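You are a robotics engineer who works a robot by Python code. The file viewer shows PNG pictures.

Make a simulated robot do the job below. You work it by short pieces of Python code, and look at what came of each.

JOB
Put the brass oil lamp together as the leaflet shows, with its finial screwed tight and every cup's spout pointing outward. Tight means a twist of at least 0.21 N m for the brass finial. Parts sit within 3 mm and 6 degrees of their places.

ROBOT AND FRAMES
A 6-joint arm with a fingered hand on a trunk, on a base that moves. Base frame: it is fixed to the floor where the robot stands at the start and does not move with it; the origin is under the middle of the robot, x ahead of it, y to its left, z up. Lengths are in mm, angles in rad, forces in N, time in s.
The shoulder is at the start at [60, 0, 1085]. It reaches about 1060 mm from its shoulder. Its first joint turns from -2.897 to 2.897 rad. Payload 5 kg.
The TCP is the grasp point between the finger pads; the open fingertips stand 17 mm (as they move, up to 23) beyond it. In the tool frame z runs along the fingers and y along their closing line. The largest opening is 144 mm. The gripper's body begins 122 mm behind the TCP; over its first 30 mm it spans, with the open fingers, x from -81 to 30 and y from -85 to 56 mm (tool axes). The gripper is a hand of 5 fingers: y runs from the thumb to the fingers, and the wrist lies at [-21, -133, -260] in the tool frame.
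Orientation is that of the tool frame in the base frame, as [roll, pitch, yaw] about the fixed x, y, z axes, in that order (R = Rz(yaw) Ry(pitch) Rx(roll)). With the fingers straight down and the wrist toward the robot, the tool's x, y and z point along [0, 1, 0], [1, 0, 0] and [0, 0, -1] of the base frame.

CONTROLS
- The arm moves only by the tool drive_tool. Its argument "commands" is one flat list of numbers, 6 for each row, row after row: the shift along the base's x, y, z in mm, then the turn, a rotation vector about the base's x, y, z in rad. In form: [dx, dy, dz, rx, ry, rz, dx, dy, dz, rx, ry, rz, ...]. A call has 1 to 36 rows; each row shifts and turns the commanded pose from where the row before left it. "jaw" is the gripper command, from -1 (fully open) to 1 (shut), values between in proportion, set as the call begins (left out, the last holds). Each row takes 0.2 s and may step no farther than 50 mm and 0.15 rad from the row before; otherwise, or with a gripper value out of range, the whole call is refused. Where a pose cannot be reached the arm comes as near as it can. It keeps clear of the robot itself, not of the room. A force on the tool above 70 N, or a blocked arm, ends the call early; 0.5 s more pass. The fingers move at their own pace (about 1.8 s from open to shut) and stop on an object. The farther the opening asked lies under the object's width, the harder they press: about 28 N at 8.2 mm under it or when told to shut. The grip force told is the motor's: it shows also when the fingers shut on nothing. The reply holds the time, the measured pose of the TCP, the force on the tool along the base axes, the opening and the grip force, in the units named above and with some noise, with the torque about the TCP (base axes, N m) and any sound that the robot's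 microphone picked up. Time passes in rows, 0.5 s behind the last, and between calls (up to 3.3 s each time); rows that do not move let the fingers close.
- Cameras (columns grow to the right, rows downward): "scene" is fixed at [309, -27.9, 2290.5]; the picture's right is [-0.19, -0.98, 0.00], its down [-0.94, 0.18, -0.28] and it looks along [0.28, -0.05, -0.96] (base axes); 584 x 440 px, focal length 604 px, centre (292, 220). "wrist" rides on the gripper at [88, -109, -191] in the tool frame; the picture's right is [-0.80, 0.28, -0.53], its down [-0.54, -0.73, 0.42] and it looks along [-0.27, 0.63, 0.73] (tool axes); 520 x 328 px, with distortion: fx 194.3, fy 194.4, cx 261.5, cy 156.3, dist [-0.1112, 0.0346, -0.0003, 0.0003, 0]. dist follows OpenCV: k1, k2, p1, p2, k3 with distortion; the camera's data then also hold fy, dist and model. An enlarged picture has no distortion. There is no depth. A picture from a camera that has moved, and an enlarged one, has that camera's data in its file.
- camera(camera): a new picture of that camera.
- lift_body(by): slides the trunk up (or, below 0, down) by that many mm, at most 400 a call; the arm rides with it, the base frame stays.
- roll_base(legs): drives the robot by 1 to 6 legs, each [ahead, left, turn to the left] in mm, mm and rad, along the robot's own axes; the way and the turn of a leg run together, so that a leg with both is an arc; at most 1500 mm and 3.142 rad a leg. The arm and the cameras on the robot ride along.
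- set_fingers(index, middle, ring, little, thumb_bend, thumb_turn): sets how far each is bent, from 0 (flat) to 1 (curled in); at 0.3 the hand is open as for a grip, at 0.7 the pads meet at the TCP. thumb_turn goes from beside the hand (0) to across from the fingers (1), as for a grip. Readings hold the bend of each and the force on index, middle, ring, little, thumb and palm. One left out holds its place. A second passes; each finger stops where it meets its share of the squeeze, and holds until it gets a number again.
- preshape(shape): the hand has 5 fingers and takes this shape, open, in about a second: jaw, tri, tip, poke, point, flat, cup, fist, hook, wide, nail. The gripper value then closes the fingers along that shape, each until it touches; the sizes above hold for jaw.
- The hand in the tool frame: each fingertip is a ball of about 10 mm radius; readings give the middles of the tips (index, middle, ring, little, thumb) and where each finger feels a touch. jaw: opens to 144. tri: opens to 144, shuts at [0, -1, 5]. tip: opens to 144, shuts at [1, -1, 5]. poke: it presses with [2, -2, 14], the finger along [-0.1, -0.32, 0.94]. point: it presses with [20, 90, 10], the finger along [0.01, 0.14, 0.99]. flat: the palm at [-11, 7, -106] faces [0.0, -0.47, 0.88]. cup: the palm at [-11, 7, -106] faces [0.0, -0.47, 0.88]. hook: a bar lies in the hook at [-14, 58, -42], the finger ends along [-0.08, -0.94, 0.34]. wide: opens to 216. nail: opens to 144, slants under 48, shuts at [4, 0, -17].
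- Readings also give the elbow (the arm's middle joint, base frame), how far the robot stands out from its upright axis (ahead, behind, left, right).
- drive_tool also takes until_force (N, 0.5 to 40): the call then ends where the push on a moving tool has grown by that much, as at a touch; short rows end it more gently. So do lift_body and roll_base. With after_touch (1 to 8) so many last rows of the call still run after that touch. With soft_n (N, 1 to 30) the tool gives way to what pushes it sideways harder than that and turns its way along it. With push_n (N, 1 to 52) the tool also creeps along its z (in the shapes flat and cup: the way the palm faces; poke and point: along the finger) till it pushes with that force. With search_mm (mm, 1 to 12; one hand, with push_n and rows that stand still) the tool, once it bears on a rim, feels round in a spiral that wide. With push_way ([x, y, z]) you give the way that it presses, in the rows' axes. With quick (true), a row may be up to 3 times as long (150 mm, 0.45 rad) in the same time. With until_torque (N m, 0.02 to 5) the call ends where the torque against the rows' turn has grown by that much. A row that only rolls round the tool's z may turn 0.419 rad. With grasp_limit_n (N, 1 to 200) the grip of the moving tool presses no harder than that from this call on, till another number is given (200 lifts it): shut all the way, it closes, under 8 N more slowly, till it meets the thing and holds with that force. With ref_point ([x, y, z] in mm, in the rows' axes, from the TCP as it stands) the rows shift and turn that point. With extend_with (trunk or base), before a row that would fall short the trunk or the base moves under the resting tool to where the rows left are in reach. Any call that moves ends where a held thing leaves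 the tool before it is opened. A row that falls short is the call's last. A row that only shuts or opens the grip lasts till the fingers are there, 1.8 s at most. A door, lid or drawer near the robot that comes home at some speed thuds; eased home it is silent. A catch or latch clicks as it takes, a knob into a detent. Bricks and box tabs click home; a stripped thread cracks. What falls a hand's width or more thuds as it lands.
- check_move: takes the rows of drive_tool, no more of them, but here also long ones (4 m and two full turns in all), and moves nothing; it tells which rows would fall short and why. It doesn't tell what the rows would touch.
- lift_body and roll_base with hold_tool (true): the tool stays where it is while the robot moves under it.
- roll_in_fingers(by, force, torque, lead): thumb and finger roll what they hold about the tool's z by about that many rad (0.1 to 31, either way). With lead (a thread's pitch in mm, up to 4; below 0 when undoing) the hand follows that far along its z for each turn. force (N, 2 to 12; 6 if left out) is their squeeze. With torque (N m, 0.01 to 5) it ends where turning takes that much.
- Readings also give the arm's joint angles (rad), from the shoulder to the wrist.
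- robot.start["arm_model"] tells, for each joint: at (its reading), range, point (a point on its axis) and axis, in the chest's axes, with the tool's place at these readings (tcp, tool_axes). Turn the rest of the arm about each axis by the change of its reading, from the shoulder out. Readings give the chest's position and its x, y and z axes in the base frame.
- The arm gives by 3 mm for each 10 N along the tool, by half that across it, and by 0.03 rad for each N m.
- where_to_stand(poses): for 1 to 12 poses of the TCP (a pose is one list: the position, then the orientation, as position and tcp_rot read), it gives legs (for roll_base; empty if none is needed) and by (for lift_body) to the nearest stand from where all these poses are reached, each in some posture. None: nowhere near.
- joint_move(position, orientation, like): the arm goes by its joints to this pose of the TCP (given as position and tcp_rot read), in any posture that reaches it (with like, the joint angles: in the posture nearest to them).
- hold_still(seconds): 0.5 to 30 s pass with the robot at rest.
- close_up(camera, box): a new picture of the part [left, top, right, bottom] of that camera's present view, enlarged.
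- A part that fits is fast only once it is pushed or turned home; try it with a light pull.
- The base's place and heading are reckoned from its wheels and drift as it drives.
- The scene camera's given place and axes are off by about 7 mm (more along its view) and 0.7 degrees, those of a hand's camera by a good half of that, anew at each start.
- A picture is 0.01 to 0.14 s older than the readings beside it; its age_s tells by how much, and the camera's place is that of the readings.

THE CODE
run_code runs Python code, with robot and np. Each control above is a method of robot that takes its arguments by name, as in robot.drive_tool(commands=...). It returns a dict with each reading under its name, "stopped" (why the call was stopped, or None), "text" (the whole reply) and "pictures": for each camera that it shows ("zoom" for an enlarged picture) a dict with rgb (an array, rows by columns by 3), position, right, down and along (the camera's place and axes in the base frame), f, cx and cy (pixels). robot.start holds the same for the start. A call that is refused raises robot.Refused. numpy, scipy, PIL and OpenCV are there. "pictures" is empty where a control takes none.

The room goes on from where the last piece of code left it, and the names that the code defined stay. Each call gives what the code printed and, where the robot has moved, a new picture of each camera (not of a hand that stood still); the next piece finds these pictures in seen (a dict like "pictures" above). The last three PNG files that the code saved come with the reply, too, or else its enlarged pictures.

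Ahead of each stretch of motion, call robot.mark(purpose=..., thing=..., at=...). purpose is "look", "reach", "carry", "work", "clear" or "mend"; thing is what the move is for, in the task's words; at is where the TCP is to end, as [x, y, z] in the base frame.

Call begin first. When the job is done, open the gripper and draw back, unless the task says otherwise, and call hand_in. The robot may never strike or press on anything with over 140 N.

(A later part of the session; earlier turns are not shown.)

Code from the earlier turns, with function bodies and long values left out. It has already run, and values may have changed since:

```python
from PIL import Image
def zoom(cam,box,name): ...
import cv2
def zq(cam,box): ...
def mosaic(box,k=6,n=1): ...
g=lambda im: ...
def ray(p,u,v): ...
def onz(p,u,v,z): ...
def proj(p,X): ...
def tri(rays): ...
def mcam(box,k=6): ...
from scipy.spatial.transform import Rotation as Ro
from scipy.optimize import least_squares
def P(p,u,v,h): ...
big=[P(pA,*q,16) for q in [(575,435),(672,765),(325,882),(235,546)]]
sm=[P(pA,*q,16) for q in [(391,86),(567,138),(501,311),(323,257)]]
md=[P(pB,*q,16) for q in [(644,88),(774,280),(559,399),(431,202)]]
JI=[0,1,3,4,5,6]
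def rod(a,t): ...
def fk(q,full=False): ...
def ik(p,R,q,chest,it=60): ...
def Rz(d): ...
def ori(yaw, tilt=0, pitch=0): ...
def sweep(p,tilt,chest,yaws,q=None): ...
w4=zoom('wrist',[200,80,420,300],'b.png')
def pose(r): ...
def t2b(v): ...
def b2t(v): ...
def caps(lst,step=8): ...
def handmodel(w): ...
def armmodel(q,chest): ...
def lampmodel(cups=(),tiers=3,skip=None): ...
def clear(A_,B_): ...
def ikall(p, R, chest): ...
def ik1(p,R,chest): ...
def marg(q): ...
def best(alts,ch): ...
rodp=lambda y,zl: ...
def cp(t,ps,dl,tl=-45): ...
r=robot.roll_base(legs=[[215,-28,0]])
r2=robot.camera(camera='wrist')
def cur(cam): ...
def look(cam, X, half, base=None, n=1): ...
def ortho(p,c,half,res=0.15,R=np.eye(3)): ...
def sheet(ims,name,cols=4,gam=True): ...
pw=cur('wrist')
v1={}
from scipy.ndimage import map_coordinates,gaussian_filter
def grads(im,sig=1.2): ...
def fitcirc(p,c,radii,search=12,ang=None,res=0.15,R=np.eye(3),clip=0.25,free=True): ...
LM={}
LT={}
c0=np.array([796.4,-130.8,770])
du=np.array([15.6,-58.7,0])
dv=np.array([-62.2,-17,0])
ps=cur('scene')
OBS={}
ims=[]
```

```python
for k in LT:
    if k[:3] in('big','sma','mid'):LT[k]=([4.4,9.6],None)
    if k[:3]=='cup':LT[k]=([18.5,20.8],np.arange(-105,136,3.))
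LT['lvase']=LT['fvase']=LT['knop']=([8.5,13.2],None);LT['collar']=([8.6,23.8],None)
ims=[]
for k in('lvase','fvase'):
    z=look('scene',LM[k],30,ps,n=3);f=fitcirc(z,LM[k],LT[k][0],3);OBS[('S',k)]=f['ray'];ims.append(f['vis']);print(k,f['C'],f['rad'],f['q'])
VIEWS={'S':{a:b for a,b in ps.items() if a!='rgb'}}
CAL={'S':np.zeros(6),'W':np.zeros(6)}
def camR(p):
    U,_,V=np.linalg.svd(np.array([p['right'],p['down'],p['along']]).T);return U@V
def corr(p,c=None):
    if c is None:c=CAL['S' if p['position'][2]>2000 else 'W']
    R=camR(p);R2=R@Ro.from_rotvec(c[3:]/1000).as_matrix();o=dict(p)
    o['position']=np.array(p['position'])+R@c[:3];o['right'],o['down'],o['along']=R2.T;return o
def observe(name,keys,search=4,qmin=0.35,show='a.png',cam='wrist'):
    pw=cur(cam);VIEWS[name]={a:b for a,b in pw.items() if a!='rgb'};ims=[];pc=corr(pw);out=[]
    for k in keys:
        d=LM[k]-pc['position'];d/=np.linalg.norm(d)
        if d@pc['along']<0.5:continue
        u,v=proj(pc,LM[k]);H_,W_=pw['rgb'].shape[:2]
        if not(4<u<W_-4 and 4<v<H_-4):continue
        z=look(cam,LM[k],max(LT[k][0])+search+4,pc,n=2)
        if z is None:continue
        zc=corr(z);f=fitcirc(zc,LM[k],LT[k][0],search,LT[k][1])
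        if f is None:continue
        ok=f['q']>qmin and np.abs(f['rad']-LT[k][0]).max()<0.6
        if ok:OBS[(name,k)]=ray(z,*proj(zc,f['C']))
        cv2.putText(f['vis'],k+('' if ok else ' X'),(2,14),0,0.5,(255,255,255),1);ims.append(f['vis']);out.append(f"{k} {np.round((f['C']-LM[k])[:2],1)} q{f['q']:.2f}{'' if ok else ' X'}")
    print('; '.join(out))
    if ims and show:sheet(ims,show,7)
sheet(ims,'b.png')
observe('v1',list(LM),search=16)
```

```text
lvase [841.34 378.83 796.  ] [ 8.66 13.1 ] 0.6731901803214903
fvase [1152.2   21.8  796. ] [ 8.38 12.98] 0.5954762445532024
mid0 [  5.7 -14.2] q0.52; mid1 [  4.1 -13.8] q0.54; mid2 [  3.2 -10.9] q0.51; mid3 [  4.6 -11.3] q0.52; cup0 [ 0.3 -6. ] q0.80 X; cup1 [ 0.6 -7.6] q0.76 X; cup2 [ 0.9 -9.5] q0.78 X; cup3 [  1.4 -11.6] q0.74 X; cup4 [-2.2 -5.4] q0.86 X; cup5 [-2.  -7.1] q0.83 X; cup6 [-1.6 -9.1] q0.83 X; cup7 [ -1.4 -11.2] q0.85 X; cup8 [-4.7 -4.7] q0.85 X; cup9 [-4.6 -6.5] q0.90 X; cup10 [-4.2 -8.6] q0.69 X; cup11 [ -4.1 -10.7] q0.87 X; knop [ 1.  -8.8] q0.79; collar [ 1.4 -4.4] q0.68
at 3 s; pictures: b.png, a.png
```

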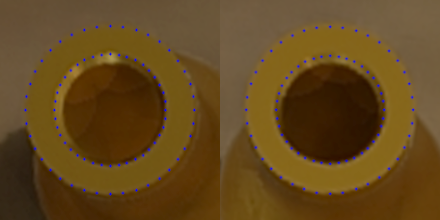

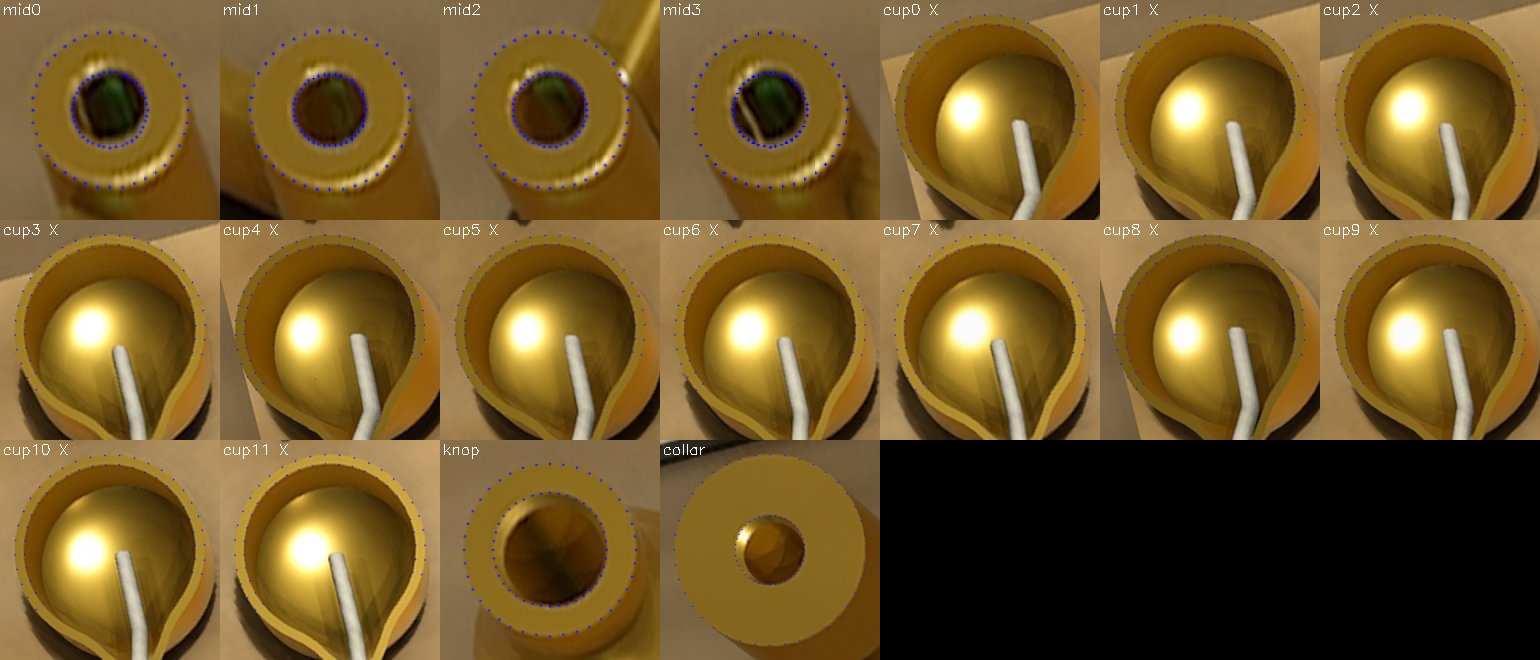

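```python
import inspect
def observe(name,keys,search=4,qmin=0.4,show='a.png',cam='wrist',tol=0.5,verbose=True):
    pw=cur(cam);VIEWS[name]={a:b for a,b in pw.items() if a!='rgb'};ims=[];pc=corr(pw);out=[]
    for k in keys:
        d=LM[k]-pc['position'];d/=np.linalg.norm(d)
        if d@pc['along']<0.5 or d[2]>-0.3:continue
        u,v=proj(pc,LM[k]);H_,W_=pw['rgb'].shape[:2]
        if not(4<u<W_-4 and 4<v<H_-4):continue
        z=look(cam,LM[k],max(LT[k][0])+search+4,pc,n=2)
        if z is None:continue
        zc=corr(z);f=fitcirc(zc,LM[k],LT[k][0],search,LT[k][1])
        if f is None:continue
        ok=f['q']>qmin and np.abs(f['rad']-LT[k][0]).max()<tol
        if ok:OBS[(name,k)]=ray(z,*proj(zc,f['C']))
        elif (name,k) in OBS: del OBS[(name,k)]
        cv2.putText(f['vis'],k+('' if ok else ' X'),(2,14),0,0.5,(255,255,255),1);ims.append(f['vis']);out.append(f"{k} {np.round((f['C']-LM[k])[:2],1)} q{f['q']:.2f}{'' if ok else ' X'}")
    if verbose:print('; '.join(out))
    if ims and show:sheet(ims,show,7)
observe('v1',list(LM),search=16,tol=1.2,show=None,verbose=False)
def zgroup(k):
    if k[:3] in('big','sma','mid'):return 'sock'
    if k[:3]=='cup':return 'cup'
    if k[1:]=='vase':return 'vase'
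    return k
VD={}
def BA(vs=(0.15,0.3),verbose=True):
    keys=sorted({k for _,k in OBS});zg=sorted({zgroup(k) for k in keys});vn=[v for v in VIEWS if v!='S' and any(a==v for a,_ in OBS) and VIEWS[v]['position'][2]<2000]
    z0=[np.mean([LM[k][2] for k in keys if zgroup(k)==a]) for a in zg]
    x0=np.r_[CAL['S'],CAL['W'],np.array([LM[k][:2] for k in keys]).ravel(),z0,np.zeros(6*len(vn))]
    nk=len(keys);ob=list(OBS.items());ki=np.array([keys.index(k) for (v,k),_ in ob]);zi=np.array([zg.index(zgroup(k)) for k in keys])
    allv=sorted({v for (v,k),_ in ob});vi=np.array([allv.index(v) for (v,k),_ in ob]);Rv=[camR(VIEWS[v]) for v in allv]
    dc=np.array([Rv[i].T@o[1] for i,(_,o) in zip(vi,ob)])
    sig=np.array([0.1 if VIEWS[v]['position'][2]>2000 else 0.15 for (v,k),_ in ob])*np.array([1 if k[:3]=='cup' else 1.6 for (v,k),_ in ob])
    def res(x,raw=False):
        X=np.c_[x[12:12+2*nk].reshape(-1,2),x[12+2*nk:12+2*nk+len(zg)][zi]];vd=x[12+2*nk+len(zg):].reshape(-1,6)
        O=[];RR=[]
        for v,R in zip(allv,Rv):
            c=x[:6] if v not in vn else x[6:12]+vd[vn.index(v)]
            O.append(VIEWS[v]['position']+R@c[:3]);RR.append(R@Ro.from_rotvec(c[3:]/1000).as_matrix())
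        d=np.einsum('nij,nj->ni',np.array(RR)[vi],dc);e=np.cross(X[ki]-np.array(O)[vi],d)
        if raw:return X,e,vd
        e=e/sig[:,None];n=np.linalg.norm(e,axis=1);e=e*np.sqrt(np.log1p(n*n/4)*4/(n*n+1e-9))[:,None]
        return np.r_[e.ravel(),x[:6]/[7,7,12,10,10,10],x[6:12]/[3,3,5,5,5,5],(vd/np.repeat(vs,3)).ravel(),(x[12+2*nk:12+2*nk+len(zg)]-z0)/50]
    s0=sig.copy();sig=s0*20;x=least_squares(res,x0).x;sig=s0;s=least_squares(res,x);x=s.x
    X,e,vd=res(x,True);CAL['S']=x[:6];CAL['W']=x[6:12]
    for k,a in zip(keys,X):LM[k]=a
    for v,a in zip(vn,vd):VD[v]=a
    sd=np.sqrt(np.diag(np.linalg.inv(s.jac.T@s.jac)))
    if verbose:
        print('S',x[:6],'sd',sd[:6]);print('W',x[6:12],'sd',sd[6:12]);print('z',dict(zip(zg,np.round(x[12+2*nk:12+2*nk+len(zg)],1).tolist())),'sd',sd[12+2*nk:12+2*nk+len(zg)],'xy sd',sd[12:14])
        n=np.linalg.norm(e,axis=1)
        for i,v in enumerate(allv):print(v,(vi==i).sum(),'rms %.2f'%np.sqrt(np.mean(n[vi==i]**2)),VD.get(v,''),[ob[j][0][1] for j in np.where((vi==i)&(n>0.8))[0]])
BA()
print({k:LM[k] for k in('knop','collar','cup0','mid0')})
```

```text
S [ 1.41  1.06 -2.98 -0.    9.26  6.83] sd [ 5.51  5.21 11.13  3.73  3.59  4.28]
W [-0.31 -0.14  1.21  5.95 -4.65  4.46] sd [2.86 2.91 4.77 2.72 2.95 3.51]
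z {'collar': 792.5, 'cup': 792.8, 'knop': 800.9, 'sock': 774.5, 'vase': 796.0} sd [ 7.24  7.11  7.07  7.36 50.  ] xy sd [5.81 6.32]
S 28 rms 0.02  []
v1 18 rms 0.07 [-0.   -0.    0.    0.02 -0.02  0.02] []
{'knop': array([ 895.15, -180.95,  800.87]), 'collar': array([911.9 ,  56.33, 792.54]), 'cup0': array([ 785.74, -145.87,  792.84]), 'mid0': array([1158.17, -226.4 ,  774.45])}
at 3 s; pictures: 273_zoom.png, 274_zoom.png, 275_zoom.png
```

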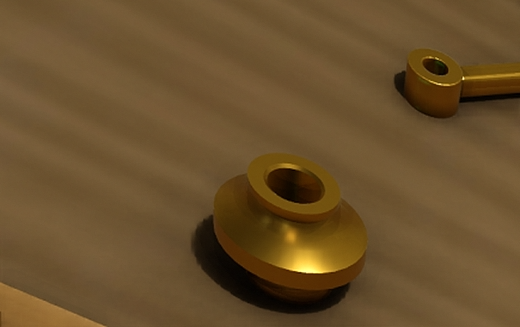

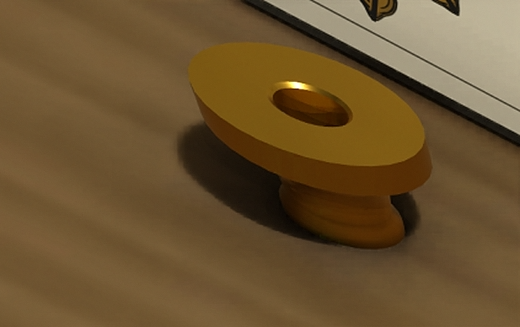

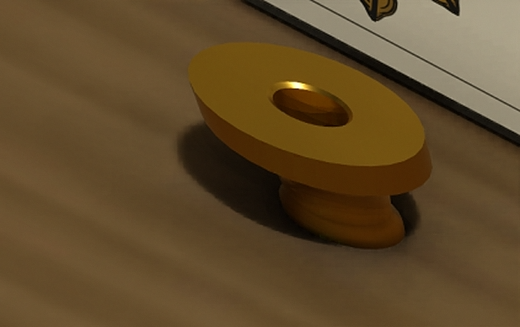

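```python
from scipy.spatial.transform import Slerp
LM['lvase'][2]=LM['fvase'][2]=815
ST={'r':r};LOG=[]
def upd(r):
    ST['r']=r;LOG.append({k:v for k,v in r.items() if k not in('pictures',)});return r
def now(): return pose(ST['r'])
def qnow(): return np.array(ST['r']['joint angles'])[JI]
def chest(): return np.array(ST['r']['chest position'],float)
def path(wps,v=40,w=0.12,start=None,blend=True):
    p0,R0=start or now()
    Ps=np.array([p0]+[np.array(a,float) for a,_ in wps]);Rs=[R0]
    for _,b in wps:Rs.append(Rs[-1] if b is None else b)
    Rs=Ro.from_matrix(Rs);vs=np.broadcast_to(v,len(wps))
    T=np.r_[0,np.cumsum([max(np.linalg.norm(Ps[i+1]-Ps[i])/vs[i],(Rs[i+1]*Rs[i].inv()).magnitude()/w,1e-3) for i in range(len(wps))])]
    n=int(np.ceil(T[-1]+(1.0 if T[-1]>1.5 else 0)));n=max(n,1)
    wt=np.ones(n)
    if n>2:wt[0]=wt[-1]=0.5
    ts=np.r_[0,np.cumsum(wt)]/wt.sum()*T[-1];ts[-1]=T[-1]
    P_=np.stack([np.interp(ts,T,Ps[:,i]) for i in range(3)],1);R_=Slerp(T,Rs)(np.clip(ts,0,T[-1]))
    return P_,R_
def rows_of(P_,R_): return np.c_[np.diff(P_,axis=0),(R_[1:]*R_[:-1].inv()).as_rotvec()]
def simpath(P_,R_,q=None,ch=None):
    q=qnow() if q is None else q;ch=chest() if ch is None else ch;Q=[];E=[]
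    for p,R in zip(P_,R_.as_matrix()):
        q,e=ik(p,R,q,ch);Q.append(q);E.append(e)
    return np.array(Q),np.array(E)
def brief(r):
    print('t',r['time_s'],'pos',r['position'],'F',r['wrist_force'],'T',r['ft_torque'],'w',r['width'],'grip',r['grip_force'],'ff',r['finger forces'][0],r['finger forces'][4],'tips',r['fingertips'][0],r['fingertips'][4],'stopped',r['stopped'])
    known=('time_s','position','tcp_rot','wrist_force','ft_torque','width','grip_force','shape','bend','finger forces','fingertips','joint angles','elbow','trunk travel','robot x','stands out','chest ')
    ex=[l for l in r['text'].split('\n') if l.strip() and not l.startswith(known)]
    if ex:print('  ',ex)
def jw(w): return float(np.clip(1-2*w/144,-1,1))
def go(wps,v=40,w=0.12,width=None,dry=False,tail=0,**kw):
    P_,R_=path(wps,v,w);rows=rows_of(P_,R_);Q,E=simpath(P_,R_)
    dq=np.abs(np.diff(Q,axis=0)).max()
    if dry or E.max()>1.5 or dq>0.4:
        print('rows',len(rows),'ikerr',E.max(),'dq',dq,'qmin',Q.min(0),'qmax',Q.max(0),'qend',Q[-1])
        if dry:return P_,R_,Q
        raise Exception('path not ok')
    if tail:rows=np.vstack([rows,np.zeros((tail,6))])
    if width is not None:kw['jaw']=jw(width)
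    for i in range(0,len(rows),36):
        r=upd(robot.drive_tool(commands=[float(x) for x in rows[i:i+36].ravel()],**kw))
        if r['stopped']:break
    brief(r);p,R=pose(r);print('   err',p-P_[-1],Ro.from_matrix(R@R_[-1].as_matrix().T).as_rotvec()*1000,'q',qnow())
    return r
_=go([([893,-183,1035],ori(20,22))],dry=True)
print(robot.check_move(commands=[float(x) for x in rows_of(*_[:2]).ravel()])['text'])
r=go([([893,-183,1035],ori(20,22))],width=72)
observe('v2',list(LM),search=14,tol=1.2)
```

```text
rows 12 ikerr 0.0043875861069549065 dq 0.06248264195638087 qmin [ 0.53  0.32  1.37  0.33  1.27 -1.83] qmax [ 1.19  0.54  1.61  0.4   1.38 -1.44] qend [ 0.53  0.54  1.37  0.4   1.38 -1.44]
every row is in reach
fingertips at the last pose, as now bent (base frame): [[964.0, -153.0, 1031.0], [901.0, -219.0, 1093.0], [905.0, -244.0, 1096.0], [910.0, -262.0, 1098.0], [815.0, -209.0, 1033.0]]
t 6.3 pos [894.2, -181.6, 1034.0] F [0.3, 0.3, -0.1] T [0.01, 0.0, -0.01] w 69.4 grip 0.1 ff 0.1 0.2 tips [-0.3, 46.1, 6.5] [0.5, -47.0, 4.0] stopped None
   ["joints allow a turn about the tool's z of: [2.443, -1.047]"]
   err [ 1.2  1.4 -1. ] [-4.24  3.   -2.15] q [ 0.52  0.53  1.38  0.4   1.37 -1.44]
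big0 [2.1 0.4] q0.73; big3 [2.5 0.2] q0.64; small0 [2.5 0.7] q0.65; small1 [2.2 0.6] q0.70; small2 [2.1 0.5] q0.74; small3 [2.4 0.6] q0.68; mid0 [-7.8 11.7] q0.03 X; mid1 [-10.9  12.6] q0.03 X; mid2 [ 2.8 -0.7] q0.83; mid3 [-11.  -12.3] q0.23 X; cup0 [ 1.4 -0.4] q0.84; cup1 [ 1.4 -0.7] q0.95; cup2 [ 1.3 -1. ] q0.93; cup3 [ 1.2 -1.4] q0.94; cup4 [ 1.3 -0.4] q0.80; lvase [-4.6 -2.5] q0.72; fvase [-5.8  0.7] q0.67; knop [-7.4 -8.7] q0.22 X; collar [2.4 0.5] q0.85
at 6 s; pictures: scene, wrist, a.png
```

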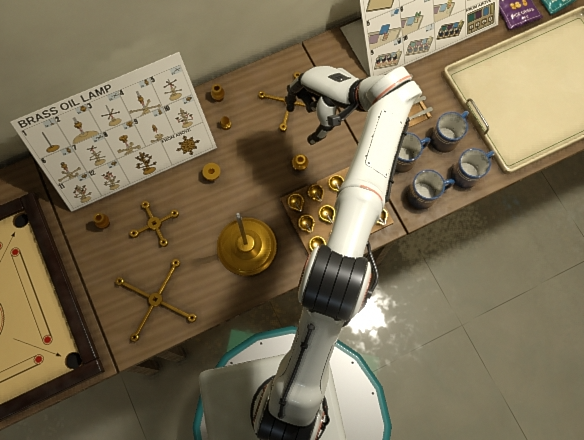

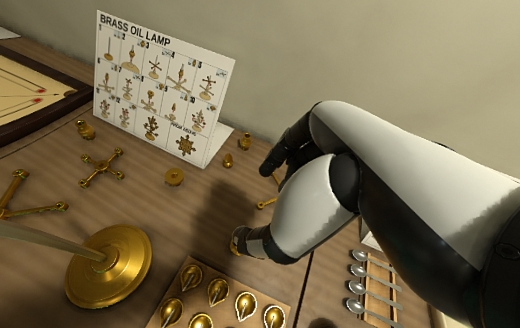

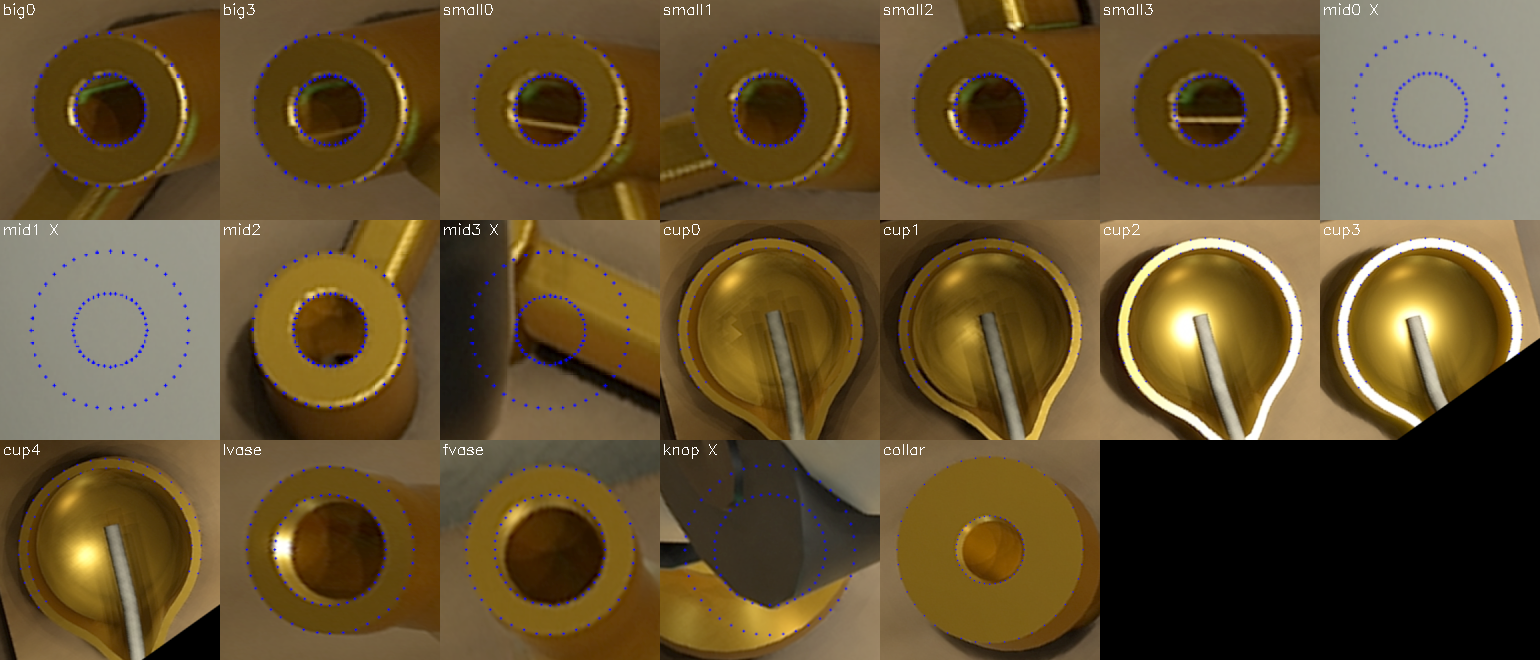

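```python
BA()
print({k:LM[k] for k in('knop','collar','cup0','mid0','lvase')})
pw=corr(cur('wrist'))
v2={}
for k,X,h in [('tip',[699,0,1030],40),('foot',[699,0,800],45),('lvase',LM['lvase']-[0,0,28],38),('small',(LM['small0']+LM['small2'])/2,40),('collar',LM['collar']-[0,0,15],35),('fin',[1050,-3,785],38),('fvase',LM['fvase']-[0,0,28],38),('base',[699,0,775],90),('midrod',[699,0,950],60)]:
    v2[k]=look('wrist',X,h,pw,n=2)
sheet([v['rgb'] for v in v2.values() if v],'a.png',3);print([k for k in v2 if v2[k]])
C=mosaic([270,55,370,160],n=1);sheet([C],'b.png')
```

```text
S [ 3.47 -4.31 -5.52 -2.78  9.63 13.33] sd [3.04 3.11 2.31 1.5  2.56 2.58]
W [ 2.11  1.89  0.01  3.48 -5.19 10.5 ] sd [1.84 2.58 2.93 1.77 1.49 2.11]
z {'collar': 795.5, 'cup': 795.1, 'knop': 803.2, 'sock': 776.9, 'vase': 819.1} sd [4.34 4.23 4.28 4.45 4.28] xy sd [2.25 2.28]
S 28 rms 0.04  []
v1 18 rms 0.09 [ 0.01 -0.01 -0.02  0.03  0.11  0.06] []
v2 15 rms 0.12 [-0.    0.02  0.02 -0.02 -0.13 -0.02] []
{'knop': array([ 894.48, -184.56,  803.21]), 'collar': array([912.69,  52.58, 795.46]), 'cup0': array([ 785.41, -148.79,  795.15]), 'mid0': array([1156.65, -231.51,  776.89]), 'lvase': array([836.38, 353.94, 819.08])}
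['tip', 'foot', 'lvase', 'small', 'collar', 'fin', 'fvase', 'base', 'midrod']
at 6 s; pictures: a.png, b.png
```

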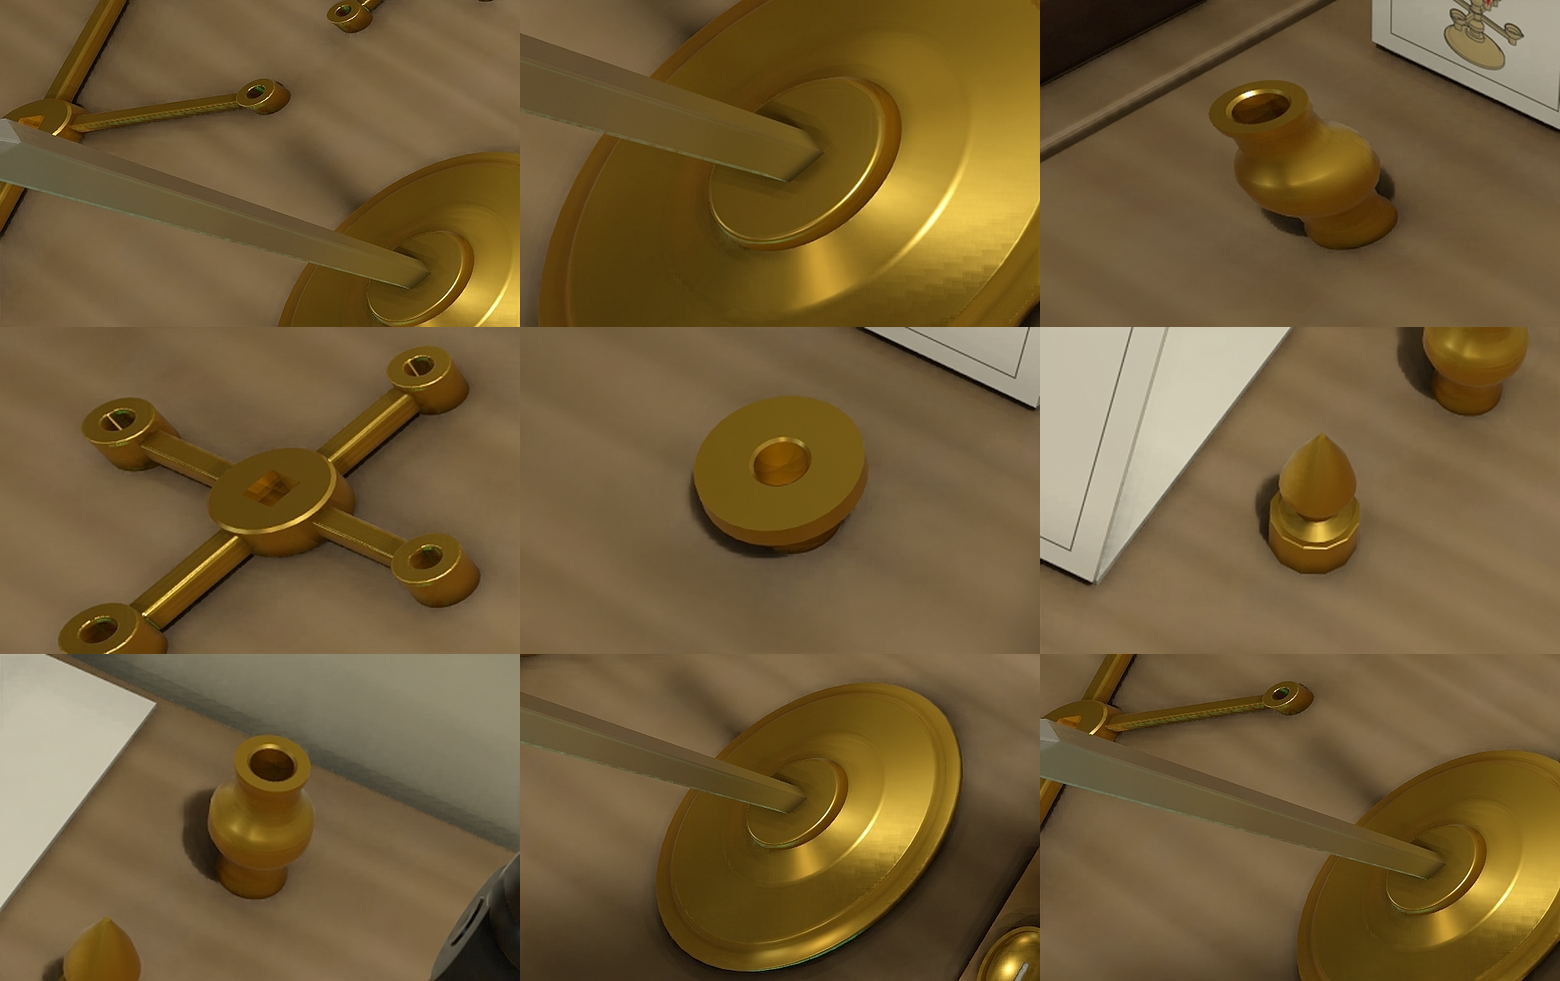

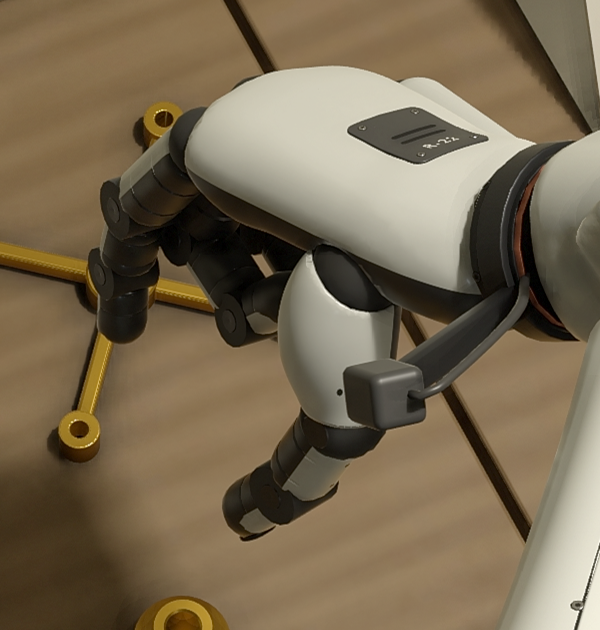

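```python
r=upd(robot.lift_body(by=-150));brief(r)
for k in LT: LT[k]=([x*0.983 for x in LT[k][0]],LT[k][1])
observe('v3',list(LM),search=6,tol=0.6)
BA()
print({k:LM[k] for k in('knop','collar','cup0','mid0','lvase')})
```

```text
t 8.7 pos [895.2, -182.2, 884.1] F [1.3, 0.1, -0.2] T [0.0, -0.03, 0.01] w 69.4 grip 0.0 ff 0.0 0.0 tips [-0.3, 46.1, 6.5] [0.5, -47.0, 4.0] stopped None
small0 [-2. -2.] q0.61; small1 [-1.8 -1.5] q0.68; small2 [-1.2 -1.5] q0.73; small3 [-1.4 -2. ] q0.69; mid0 [-6.   1.8] q0.20 X; mid1 [3.6 0. ] q0.14 X; mid2 [-3.2  0.3] q0.67; mid3 [-5.9 -1.9] q0.19 X; cup0 [-1.3  0.4] q0.92; cup1 [-1.5  0.8] q0.93; cup2 [-1.6  1.3] q0.76; cup4 [-0.9  0.5] q0.74; lvase [-1.5 -2.4] q0.70; fvase [-4.5 -1.2] q0.72; knop [-2.3  0.6] q0.68; collar [-2.4 -1.4] q0.79
S [ 0.84 -7.76 -9.64 -4.98 10.67  5.77] sd [2.82 3.02 1.76 1.4  2.05 1.28]
W [ 4.1   3.15  7.7   4.97 -9.19  4.1 ] sd [1.73 2.55 1.52 1.16 0.93 1.05]
z {'collar': 784.3, 'cup': 784.5, 'knop': 792.5, 'sock': 765.7, 'vase': 808.3} sd [2.64 2.62 2.66 2.67 2.62] xy sd [2.15 1.34]
S 28 rms 0.04  []
v1 18 rms 0.13 [-0.01  0.07 -0.02  0.08  0.06 -0.17] []
v2 15 rms 0.23 [-0.47  0.15 -0.03 -0.43 -0.71  0.3 ] []
v3 13 rms 0.17 [ 0.49 -0.21  0.06  0.36  0.61 -0.11] []
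{'knop': array([ 899.53, -183.74,  792.47]), 'collar': array([916.15,  55.78, 784.32]), 'cup0': array([ 789.21, -148.45,  784.54]), 'mid0': array([1164.33, -229.34,  765.65]), 'lvase': array([836.83, 359.34, 808.34])}
at 9 s; pictures: scene, wrist, a.png
```

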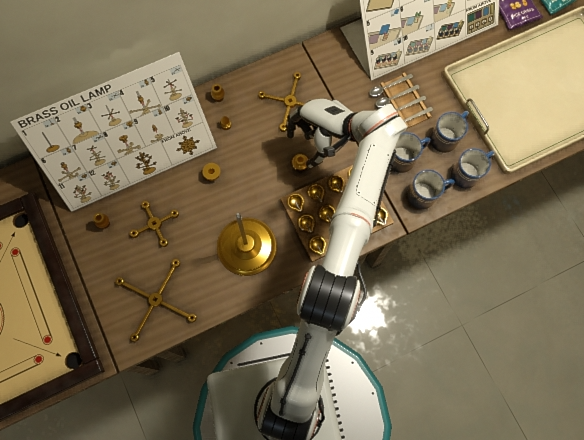

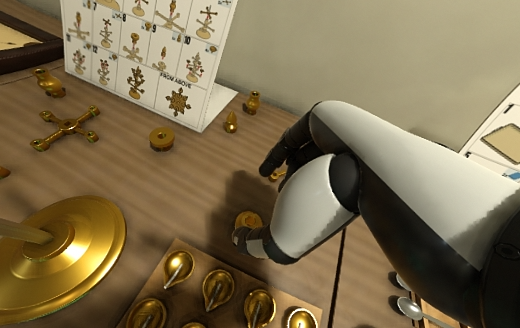

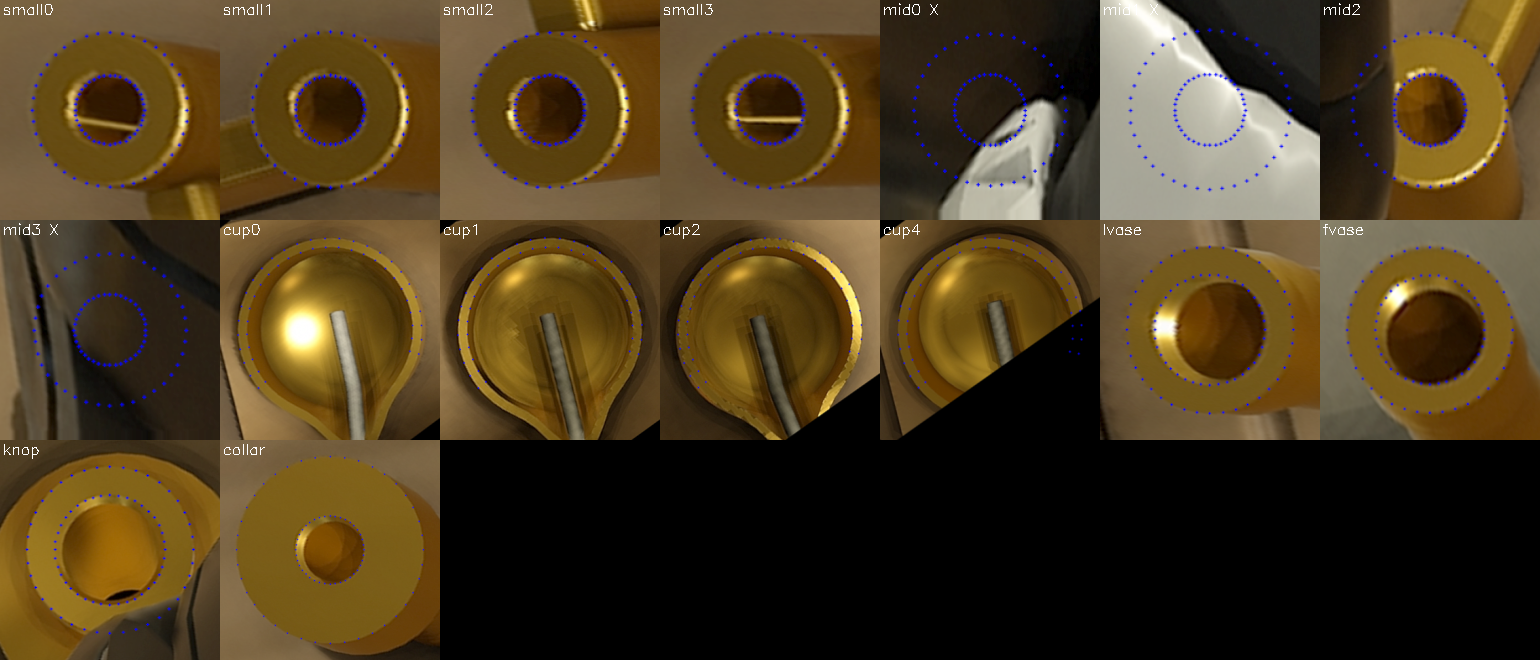

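```python
def mount(p,r):
    tp,tR=pose(r);return (p['position']-tp)@tR, tR.T@camR(p)
m0=mount(robot.start['pictures']['wrist'],robot.start)
for nm,p,rr in[('v0',robot.start['pictures']['wrist'],robot.start),('v2',VIEWS['v2'],LOG[0]),('v3',VIEWS['v3'],LOG[1])]:
    a,b=mount(p,rr);print(nm,a,Ro.from_matrix(m0[1].T@b).as_rotvec()*1000,rr['chest position'],rr['robot x, y, heading'],rr['chest axes'])
for i in range(3):print(cur('wrist')['position'],cur('wrist')['along']*1000)
for vs in[(0.15,0.3),(0.4,1.0),(1,2.5)]:
    print(vs);BA(vs);print(LM['knop'])
tp,tR=now()
def circ3(p,c,rad,n=None):
    c=np.array(c,float)
    if n is None:n=(c-p['position'])
    n=np.array(n,float)/np.linalg.norm(n);a=np.cross(n,[0.3,0.5,0.1]);a/=np.linalg.norm(a);b=np.cross(n,a);t=np.linspace(0,2*np.pi,48,endpoint=False)
    return c+rad*(np.outer(np.cos(t),a)+np.outer(np.sin(t),b))
def draw(p,ptsets,k=2):
    im=cv2.resize(p['rgb'],None,fx=k,fy=k,interpolation=cv2.INTER_CUBIC)
    for j,P_ in enumerate(ptsets):
        for u,v in proj(p,np.atleast_2d(P_)):
            if abs(u)<1e4 and abs(v)<1e4:cv2.circle(im,(int(round((u*k-.5)*4)),int(round((v*k-.5)*4))),4,[(255,0,0),(0,255,255),(0,255,0),(255,0,255)][j%4],-1,cv2.LINE_AA,2)
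    return im
def tips():
    tp,tR=now();return tp+np.array(ST['r']['fingertips'])@tR.T
def lookc(cam,X,h,n=1): return corr(look(cam,X,h,corr(cur(cam)),n))
T_=tips();ims=[]
for cam,X,h in[('scene',tp,60),('wrist',T_[0],25),('wrist',T_[4],25)]:
    z=lookc(cam,X,h,2);ims.append(draw(z,[circ3(z,t,10) for t in T_[[0,4,1]]],1.5))
sheet(ims,'a.png',2)
```

```text
v0 [  87.89 -108.96 -190.19] [0. 0. 0.] [-0.8, -0.9, 1083.8] [0.2, -2.2, 0.001] [[1.0, 0.0, -0.0003], [0.0, 1.0, 0.001], [0.0003, -0.001, 1.0]]
v2 [  86.66 -108.32 -191.98] [3.37 2.17 0.  ] [218.1, -27.8, 1084.8] [217.6, -25.7, -0.003] [[1.0, -0.0016, -0.0012], [0.0016, 1.0, 0.0004], [0.0012, -0.0004, 1.0]]
v3 [  86.69 -110.27 -190.45] [ 3.3  -0.34 -0.18] [217.9, -28.5, 936.0] [217.6, -25.7, -0.003] [[1.0, -0.0017, -0.0013], [0.0017, 1.0, 0.0004], [0.0013, -0.0004, 1.0]]
[ 789.  -210.1 1093.6] [ 578.9  235.4 -780.6]
[ 789.  -210.1 1093.6] [ 578.9  235.4 -780.6]
[ 789.  -210.1 1093.6] [ 578.9  235.4 -780.6]
(0.15, 0.3)
S [ 0.86 -7.68 -9.62 -4.98 10.68  5.74] sd [2.82 3.02 1.76 1.4  2.05 1.28]
W [ 4.07  3.27  7.77  4.98 -9.22  4.07] sd [1.73 2.55 1.52 1.16 0.93 1.05]
z {'collar': 784.2, 'cup': 784.4, 'knop': 792.3, 'sock': 765.5, 'vase': 808.2} sd [2.64 2.62 2.66 2.67 2.62] xy sd [2.15 1.34]
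S 28 rms 0.04  []
v1 18 rms 0.13 [-0.01  0.07 -0.02  0.09  0.06 -0.17] []
v2 15 rms 0.23 [-0.47  0.14 -0.03 -0.42 -0.71  0.3 ] []
v3 13 rms 0.17 [ 0.49 -0.21  0.06  0.36  0.61 -0.11] []
[ 899.5  -183.76  792.31]
(0.4, 1.0)
S [ 2.43 -3.63 -7.63 -2.71  9.42  7.08] sd [2.98 3.27 2.65 1.62 2.24 2.34]
W [ 2.5   2.    4.12  5.28 -7.7   4.85] sd [2.03 2.64 2.5  1.66 1.52 1.94]
z {'collar': 789.0, 'cup': 789.0, 'knop': 797.1, 'sock': 770.5, 'vase': 813.1} sd [3.5  3.44 3.48 3.57 3.49] xy sd [2.3  1.85]
S 28 rms 0.04  []
v1 18 rms 0.09 [-0.04  0.23 -0.1   0.35  0.66  0.09] []
v2 15 rms 0.12 [-0.53  0.24  0.42 -0.87 -1.43  0.45] []
v3 13 rms 0.08 [ 0.61 -0.43 -0.29  0.73  0.46 -0.35] []
[ 897.09 -182.89  797.09]
(1, 2.5)
S [ 1.37 -1.37 -4.56 -1.8   9.67  7.58] sd [3.4  3.43 4.4  1.72 2.38 3.31]
W [ 0.72  0.71  1.28  4.74 -6.98  4.94] sd [2.41 2.74 3.36 2.16 2.26 2.84]
z {'collar': 793.3, 'cup': 793.2, 'knop': 801.3, 'sock': 775.1, 'vase': 817.3} sd [4.4  4.34 4.37 4.49 4.36] xy sd [2.75 2.59]
S 28 rms 0.03  []
v1 18 rms 0.07 [-0.05  0.3  -0.24  1.42  1.01  0.63] []
v2 15 rms 0.07 [-0.51  0.45  0.93 -0.99 -2.5   0.83] []
v3 13 rms 0.07 [ 0.64 -0.67 -0.64  0.76 -0.25 -0.23] []
[ 894.44 -181.59  801.3 ]
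at 9 s; pictures: a.png
```

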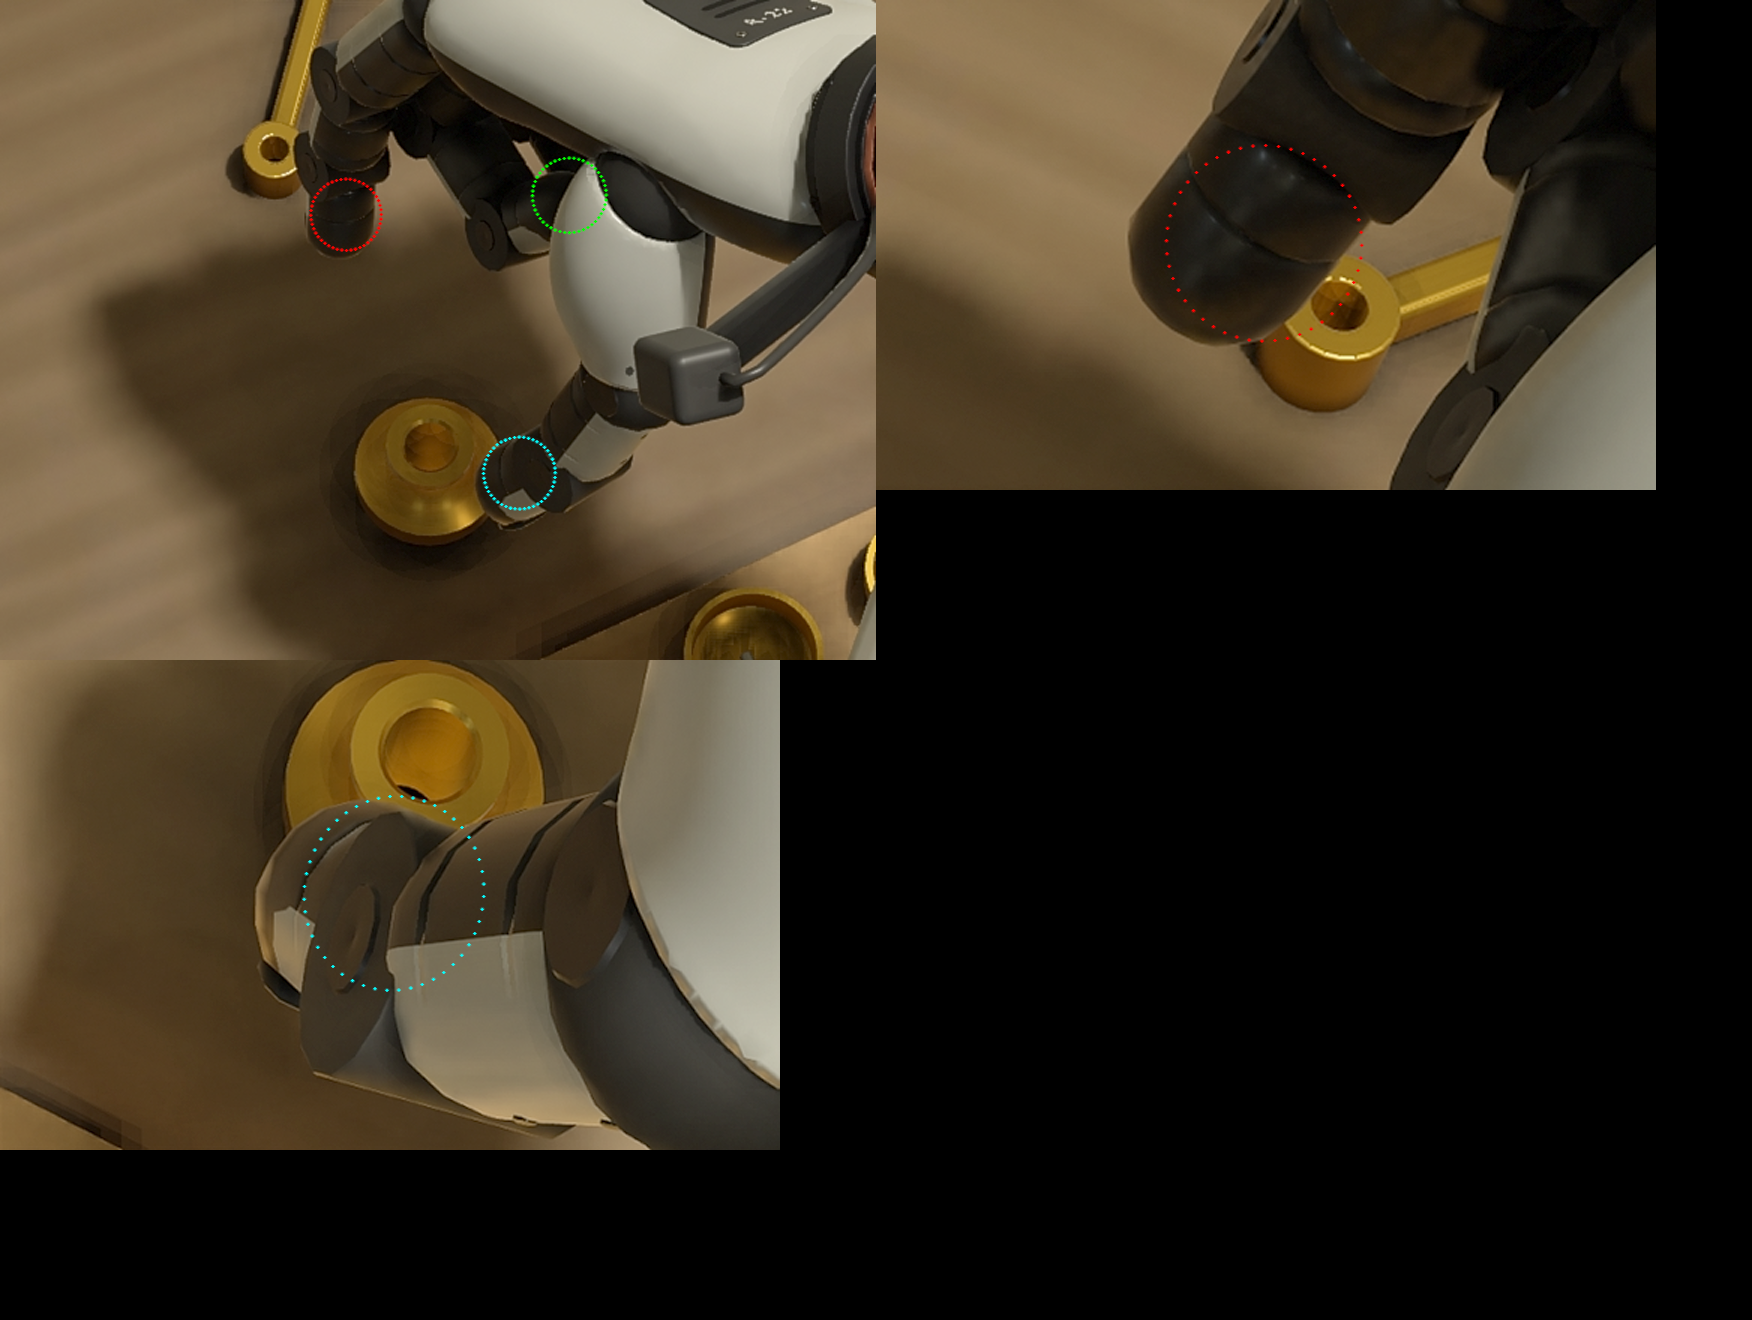

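```python
MP=np.array([88,-109,-190.7]);
MR=Ro.from_matrix([m0[1],mount(w4,r_)[1] if False else m0[1],mount(VIEWS['v2'],LOG[0])[1],mount(VIEWS['v3'],LOG[1])[1],mount(w4,{'position':[401.2,-496.2,1047.2],'tcp_rot':[-3.14,-0.003,1.569]})[1]]).mean().as_matrix();print(np.round(MR.T*1000))
pw=corr(cur('wrist'))
zi_=look('wrist',T_[0],25,pw);zt_=look('wrist',T_[4],25,pw)
TIPOBS=[(camR(zi_).T@ray(zi_,(1217-876)/1.5,258/1.5)[1],np.array(ST['r']['fingertips'][0])),(camR(zt_).T@ray(zt_,345/1.5,(903-660)/1.5)[1],np.array(ST['r']['fingertips'][4]))]
FS={'S':0.,'W':0.}
def BA(vs=(0.3,0.7),verbose=True,tipsig=1.0,fsig=1e-3):
    keys=sorted({k for _,k in OBS});zg=sorted({zgroup(k) for k in keys});vn=[v for v in VIEWS if v!='S' and any(a==v for a,_ in OBS) and VIEWS[v]['position'][2]<2000]
    z0=[np.mean([LM[k][2] for k in keys if zgroup(k)==a]) for a in zg]
    x0=np.r_[CAL['S'],CAL['W'],np.array([LM[k][:2] for k in keys]).ravel(),z0,np.zeros(6*len(vn)),0,0]
    nk=len(keys);ob=list(OBS.items());ki=np.array([keys.index(k) for (v,k),_ in ob]);zi=np.array([zg.index(zgroup(k)) for k in keys])
    allv=sorted({v for (v,k),_ in ob});vi=np.array([allv.index(v) for (v,k),_ in ob]);Rv=[camR(VIEWS[v]) for v in allv]
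    dc=np.array([Rv[i].T@o[1] for i,(_,o) in zip(vi,ob)]);isS=np.array([VIEWS[v]['position'][2]>2000 for (v,k),_ in ob])
    sig=np.where(isS,0.1,0.12)*np.array([1 if k[:3]=='cup' else 1.6 for (v,k),_ in ob])
    def res(x,raw=False):
        X=np.c_[x[12:12+2*nk].reshape(-1,2),x[12+2*nk:12+2*nk+len(zg)][zi]];vd=x[12+2*nk+len(zg):-2].reshape(-1,6)
        O=[];RR=[]
        for v,R in zip(allv,Rv):
            c=x[:6] if v not in vn else x[6:12]+vd[vn.index(v)]
            O.append(VIEWS[v]['position']+R@c[:3]);RR.append(R@Ro.from_rotvec(c[3:]/1000).as_matrix())
        d=dc.copy();d[:,2]*=1+np.where(isS,x[-2],x[-1])/1000
        d=np.einsum('nij,nj->ni',np.array(RR)[vi],d);e=np.cross(X[ki]-np.array(O)[vi],d)
        et=np.array([np.cross(t-MP-MR@x[6:9],MR@Ro.from_rotvec(x[9:12]/1000).as_matrix()@a) for a,t in TIPOBS])
        if raw:return X,e,vd,et
        e=e/sig[:,None];n=np.linalg.norm(e,axis=1);e=e*np.sqrt(np.log1p(n*n/4)*4/(n*n+1e-9))[:,None]
        return np.r_[e.ravel(),et.ravel()/tipsig,x[:6]/[7,7,12,10,10,10],x[6:12]/[4,4,6,6,6,6],(vd/np.repeat(vs,3)).ravel(),(x[12+2*nk:12+2*nk+len(zg)]-z0)/50,x[-2:]/fsig]
    s0=sig.copy();sig=s0*20;x=least_squares(res,x0).x;sig=s0;s=least_squares(res,x);x=s.x
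    X,e,vd,et=res(x,True);CAL['S']=x[:6];CAL['W']=x[6:12];FS['S'],FS['W']=x[-2:]
    for k,a in zip(keys,X):LM[k]=a
    for v,a in zip(vn,vd):VD[v]=a
    sd=np.sqrt(np.diag(np.linalg.inv(s.jac.T@s.jac)))
    if verbose:
        print('cost',round(s.cost,1),'f',x[-2:],sd[-2:],'tipres',np.linalg.norm(et,axis=1));print('S',x[:6],'sd',sd[:6]);print('W',x[6:12],'sd',sd[6:12]);print('z',dict(zip(zg,np.round(x[12+2*nk:12+2*nk+len(zg)],1).tolist())),'sd',sd[12+2*nk],'xy sd',sd[12:14])
        n=np.linalg.norm(e,axis=1)
        for i,v in enumerate(allv):print(' ',v,(vi==i).sum(),'rms %.2f'%np.sqrt(np.mean(n[vi==i]**2)),VD.get(v,''),[ob[j][0][1] for j in np.where((vi==i)&(n>0.8))[0]])
for vs,fs in[((0.1,0.2),5),((0.7,1.5),1e-3),((0.3,0.7),1e-3)]:
    BA(vs,fsig=fs);print(LM['knop'])
```

```text
[[-796.  285. -534.]
 [-543. -725.  423.]
 [-267.  627.  732.]]
cost 63.2 f [-1.05 -3.19] [4.04 1.31] tipres [1.69 1.84]
S [ -2.47 -11.63  -9.28  -6.35  12.97   5.05] sd [2.53 2.04 6.43 1.27 1.65 1.04]
W [  6.18   2.57  10.68   4.04 -10.02   3.76] sd [0.62 0.81 1.63 0.74 0.76 0.85]
z {'collar': 782.9, 'cup': 782.9, 'knop': 791.0, 'sock': 764.3, 'vase': 807.0} sd 1.8575078076409914 xy sd [0.62 0.77]
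  S 28 rms 0.05  []
  v1 18 rms 0.13 [-0.01  0.05  0.01  0.01  0.05 -0.21] []
  v2 15 rms 0.29 [-0.38  0.05 -0.03 -0.22 -0.57  0.28] ['fvase']
  v3 13 rms 0.23 [ 0.38 -0.11  0.03  0.21  0.5  -0.06] []
[ 901.93 -184.58  790.96]
cost 13.6 f [-0. -0.] [0. 0.] tipres [0.32 0.81]
S [ 2.26 -5.11 -9.6  -1.97 10.81  8.9 ] sd [2.96 2.43 2.98 1.48 1.96 2.53]
W [ 5.84  0.7   2.1   4.13 -6.46  6.07] sd [0.71 1.02 2.5  1.59 1.65 2.2 ]
z {'collar': 792.2, 'cup': 792.2, 'knop': 800.3, 'sock': 773.8, 'vase': 816.3} sd 3.3033383193535575 xy sd [1.23 1.52]
  S 28 rms 0.04  []
  v1 18 rms 0.08 [-0.28  0.54  0.25  0.44  1.05  0.12] []
  v2 15 rms 0.08 [-0.48  0.11  0.42 -0.83 -1.93  0.71] []
  v3 13 rms 0.06 [ 0.61 -0.67 -0.62  0.66  0.18 -0.3 ] []
[ 898.37 -185.53  800.31]
cost 23.2 f [-0. -0.] [0. 0.] tipres [0.72 0.97]
S [  1.86  -6.62 -10.67  -2.97  10.73   7.51] sd [2.63 2.26 1.7  1.39 1.75 1.75]
W [ 5.89  1.34  4.81  4.33 -7.42  5.04] sd [0.66 0.9  1.94 1.16 1.12 1.49]
z {'collar': 788.4, 'cup': 788.6, 'knop': 796.6, 'sock': 769.8, 'vase': 812.4} sd 2.557046007588073 xy sd [0.8  1.03]
  S 28 rms 0.06  []
  v1 18 rms 0.10 [-0.08  0.27  0.06 -0.01  0.58 -0.21] []
  v2 15 rms 0.11 [-0.53  0.11  0.22 -0.6  -1.27  0.55] []
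  v3 13 rms 0.08 [ 0.59 -0.38 -0.25  0.66  0.52 -0.25] []
[ 899.94 -185.19  796.64]
at 9 s; pictures: 392_zoom.png, 393_zoom.png
```

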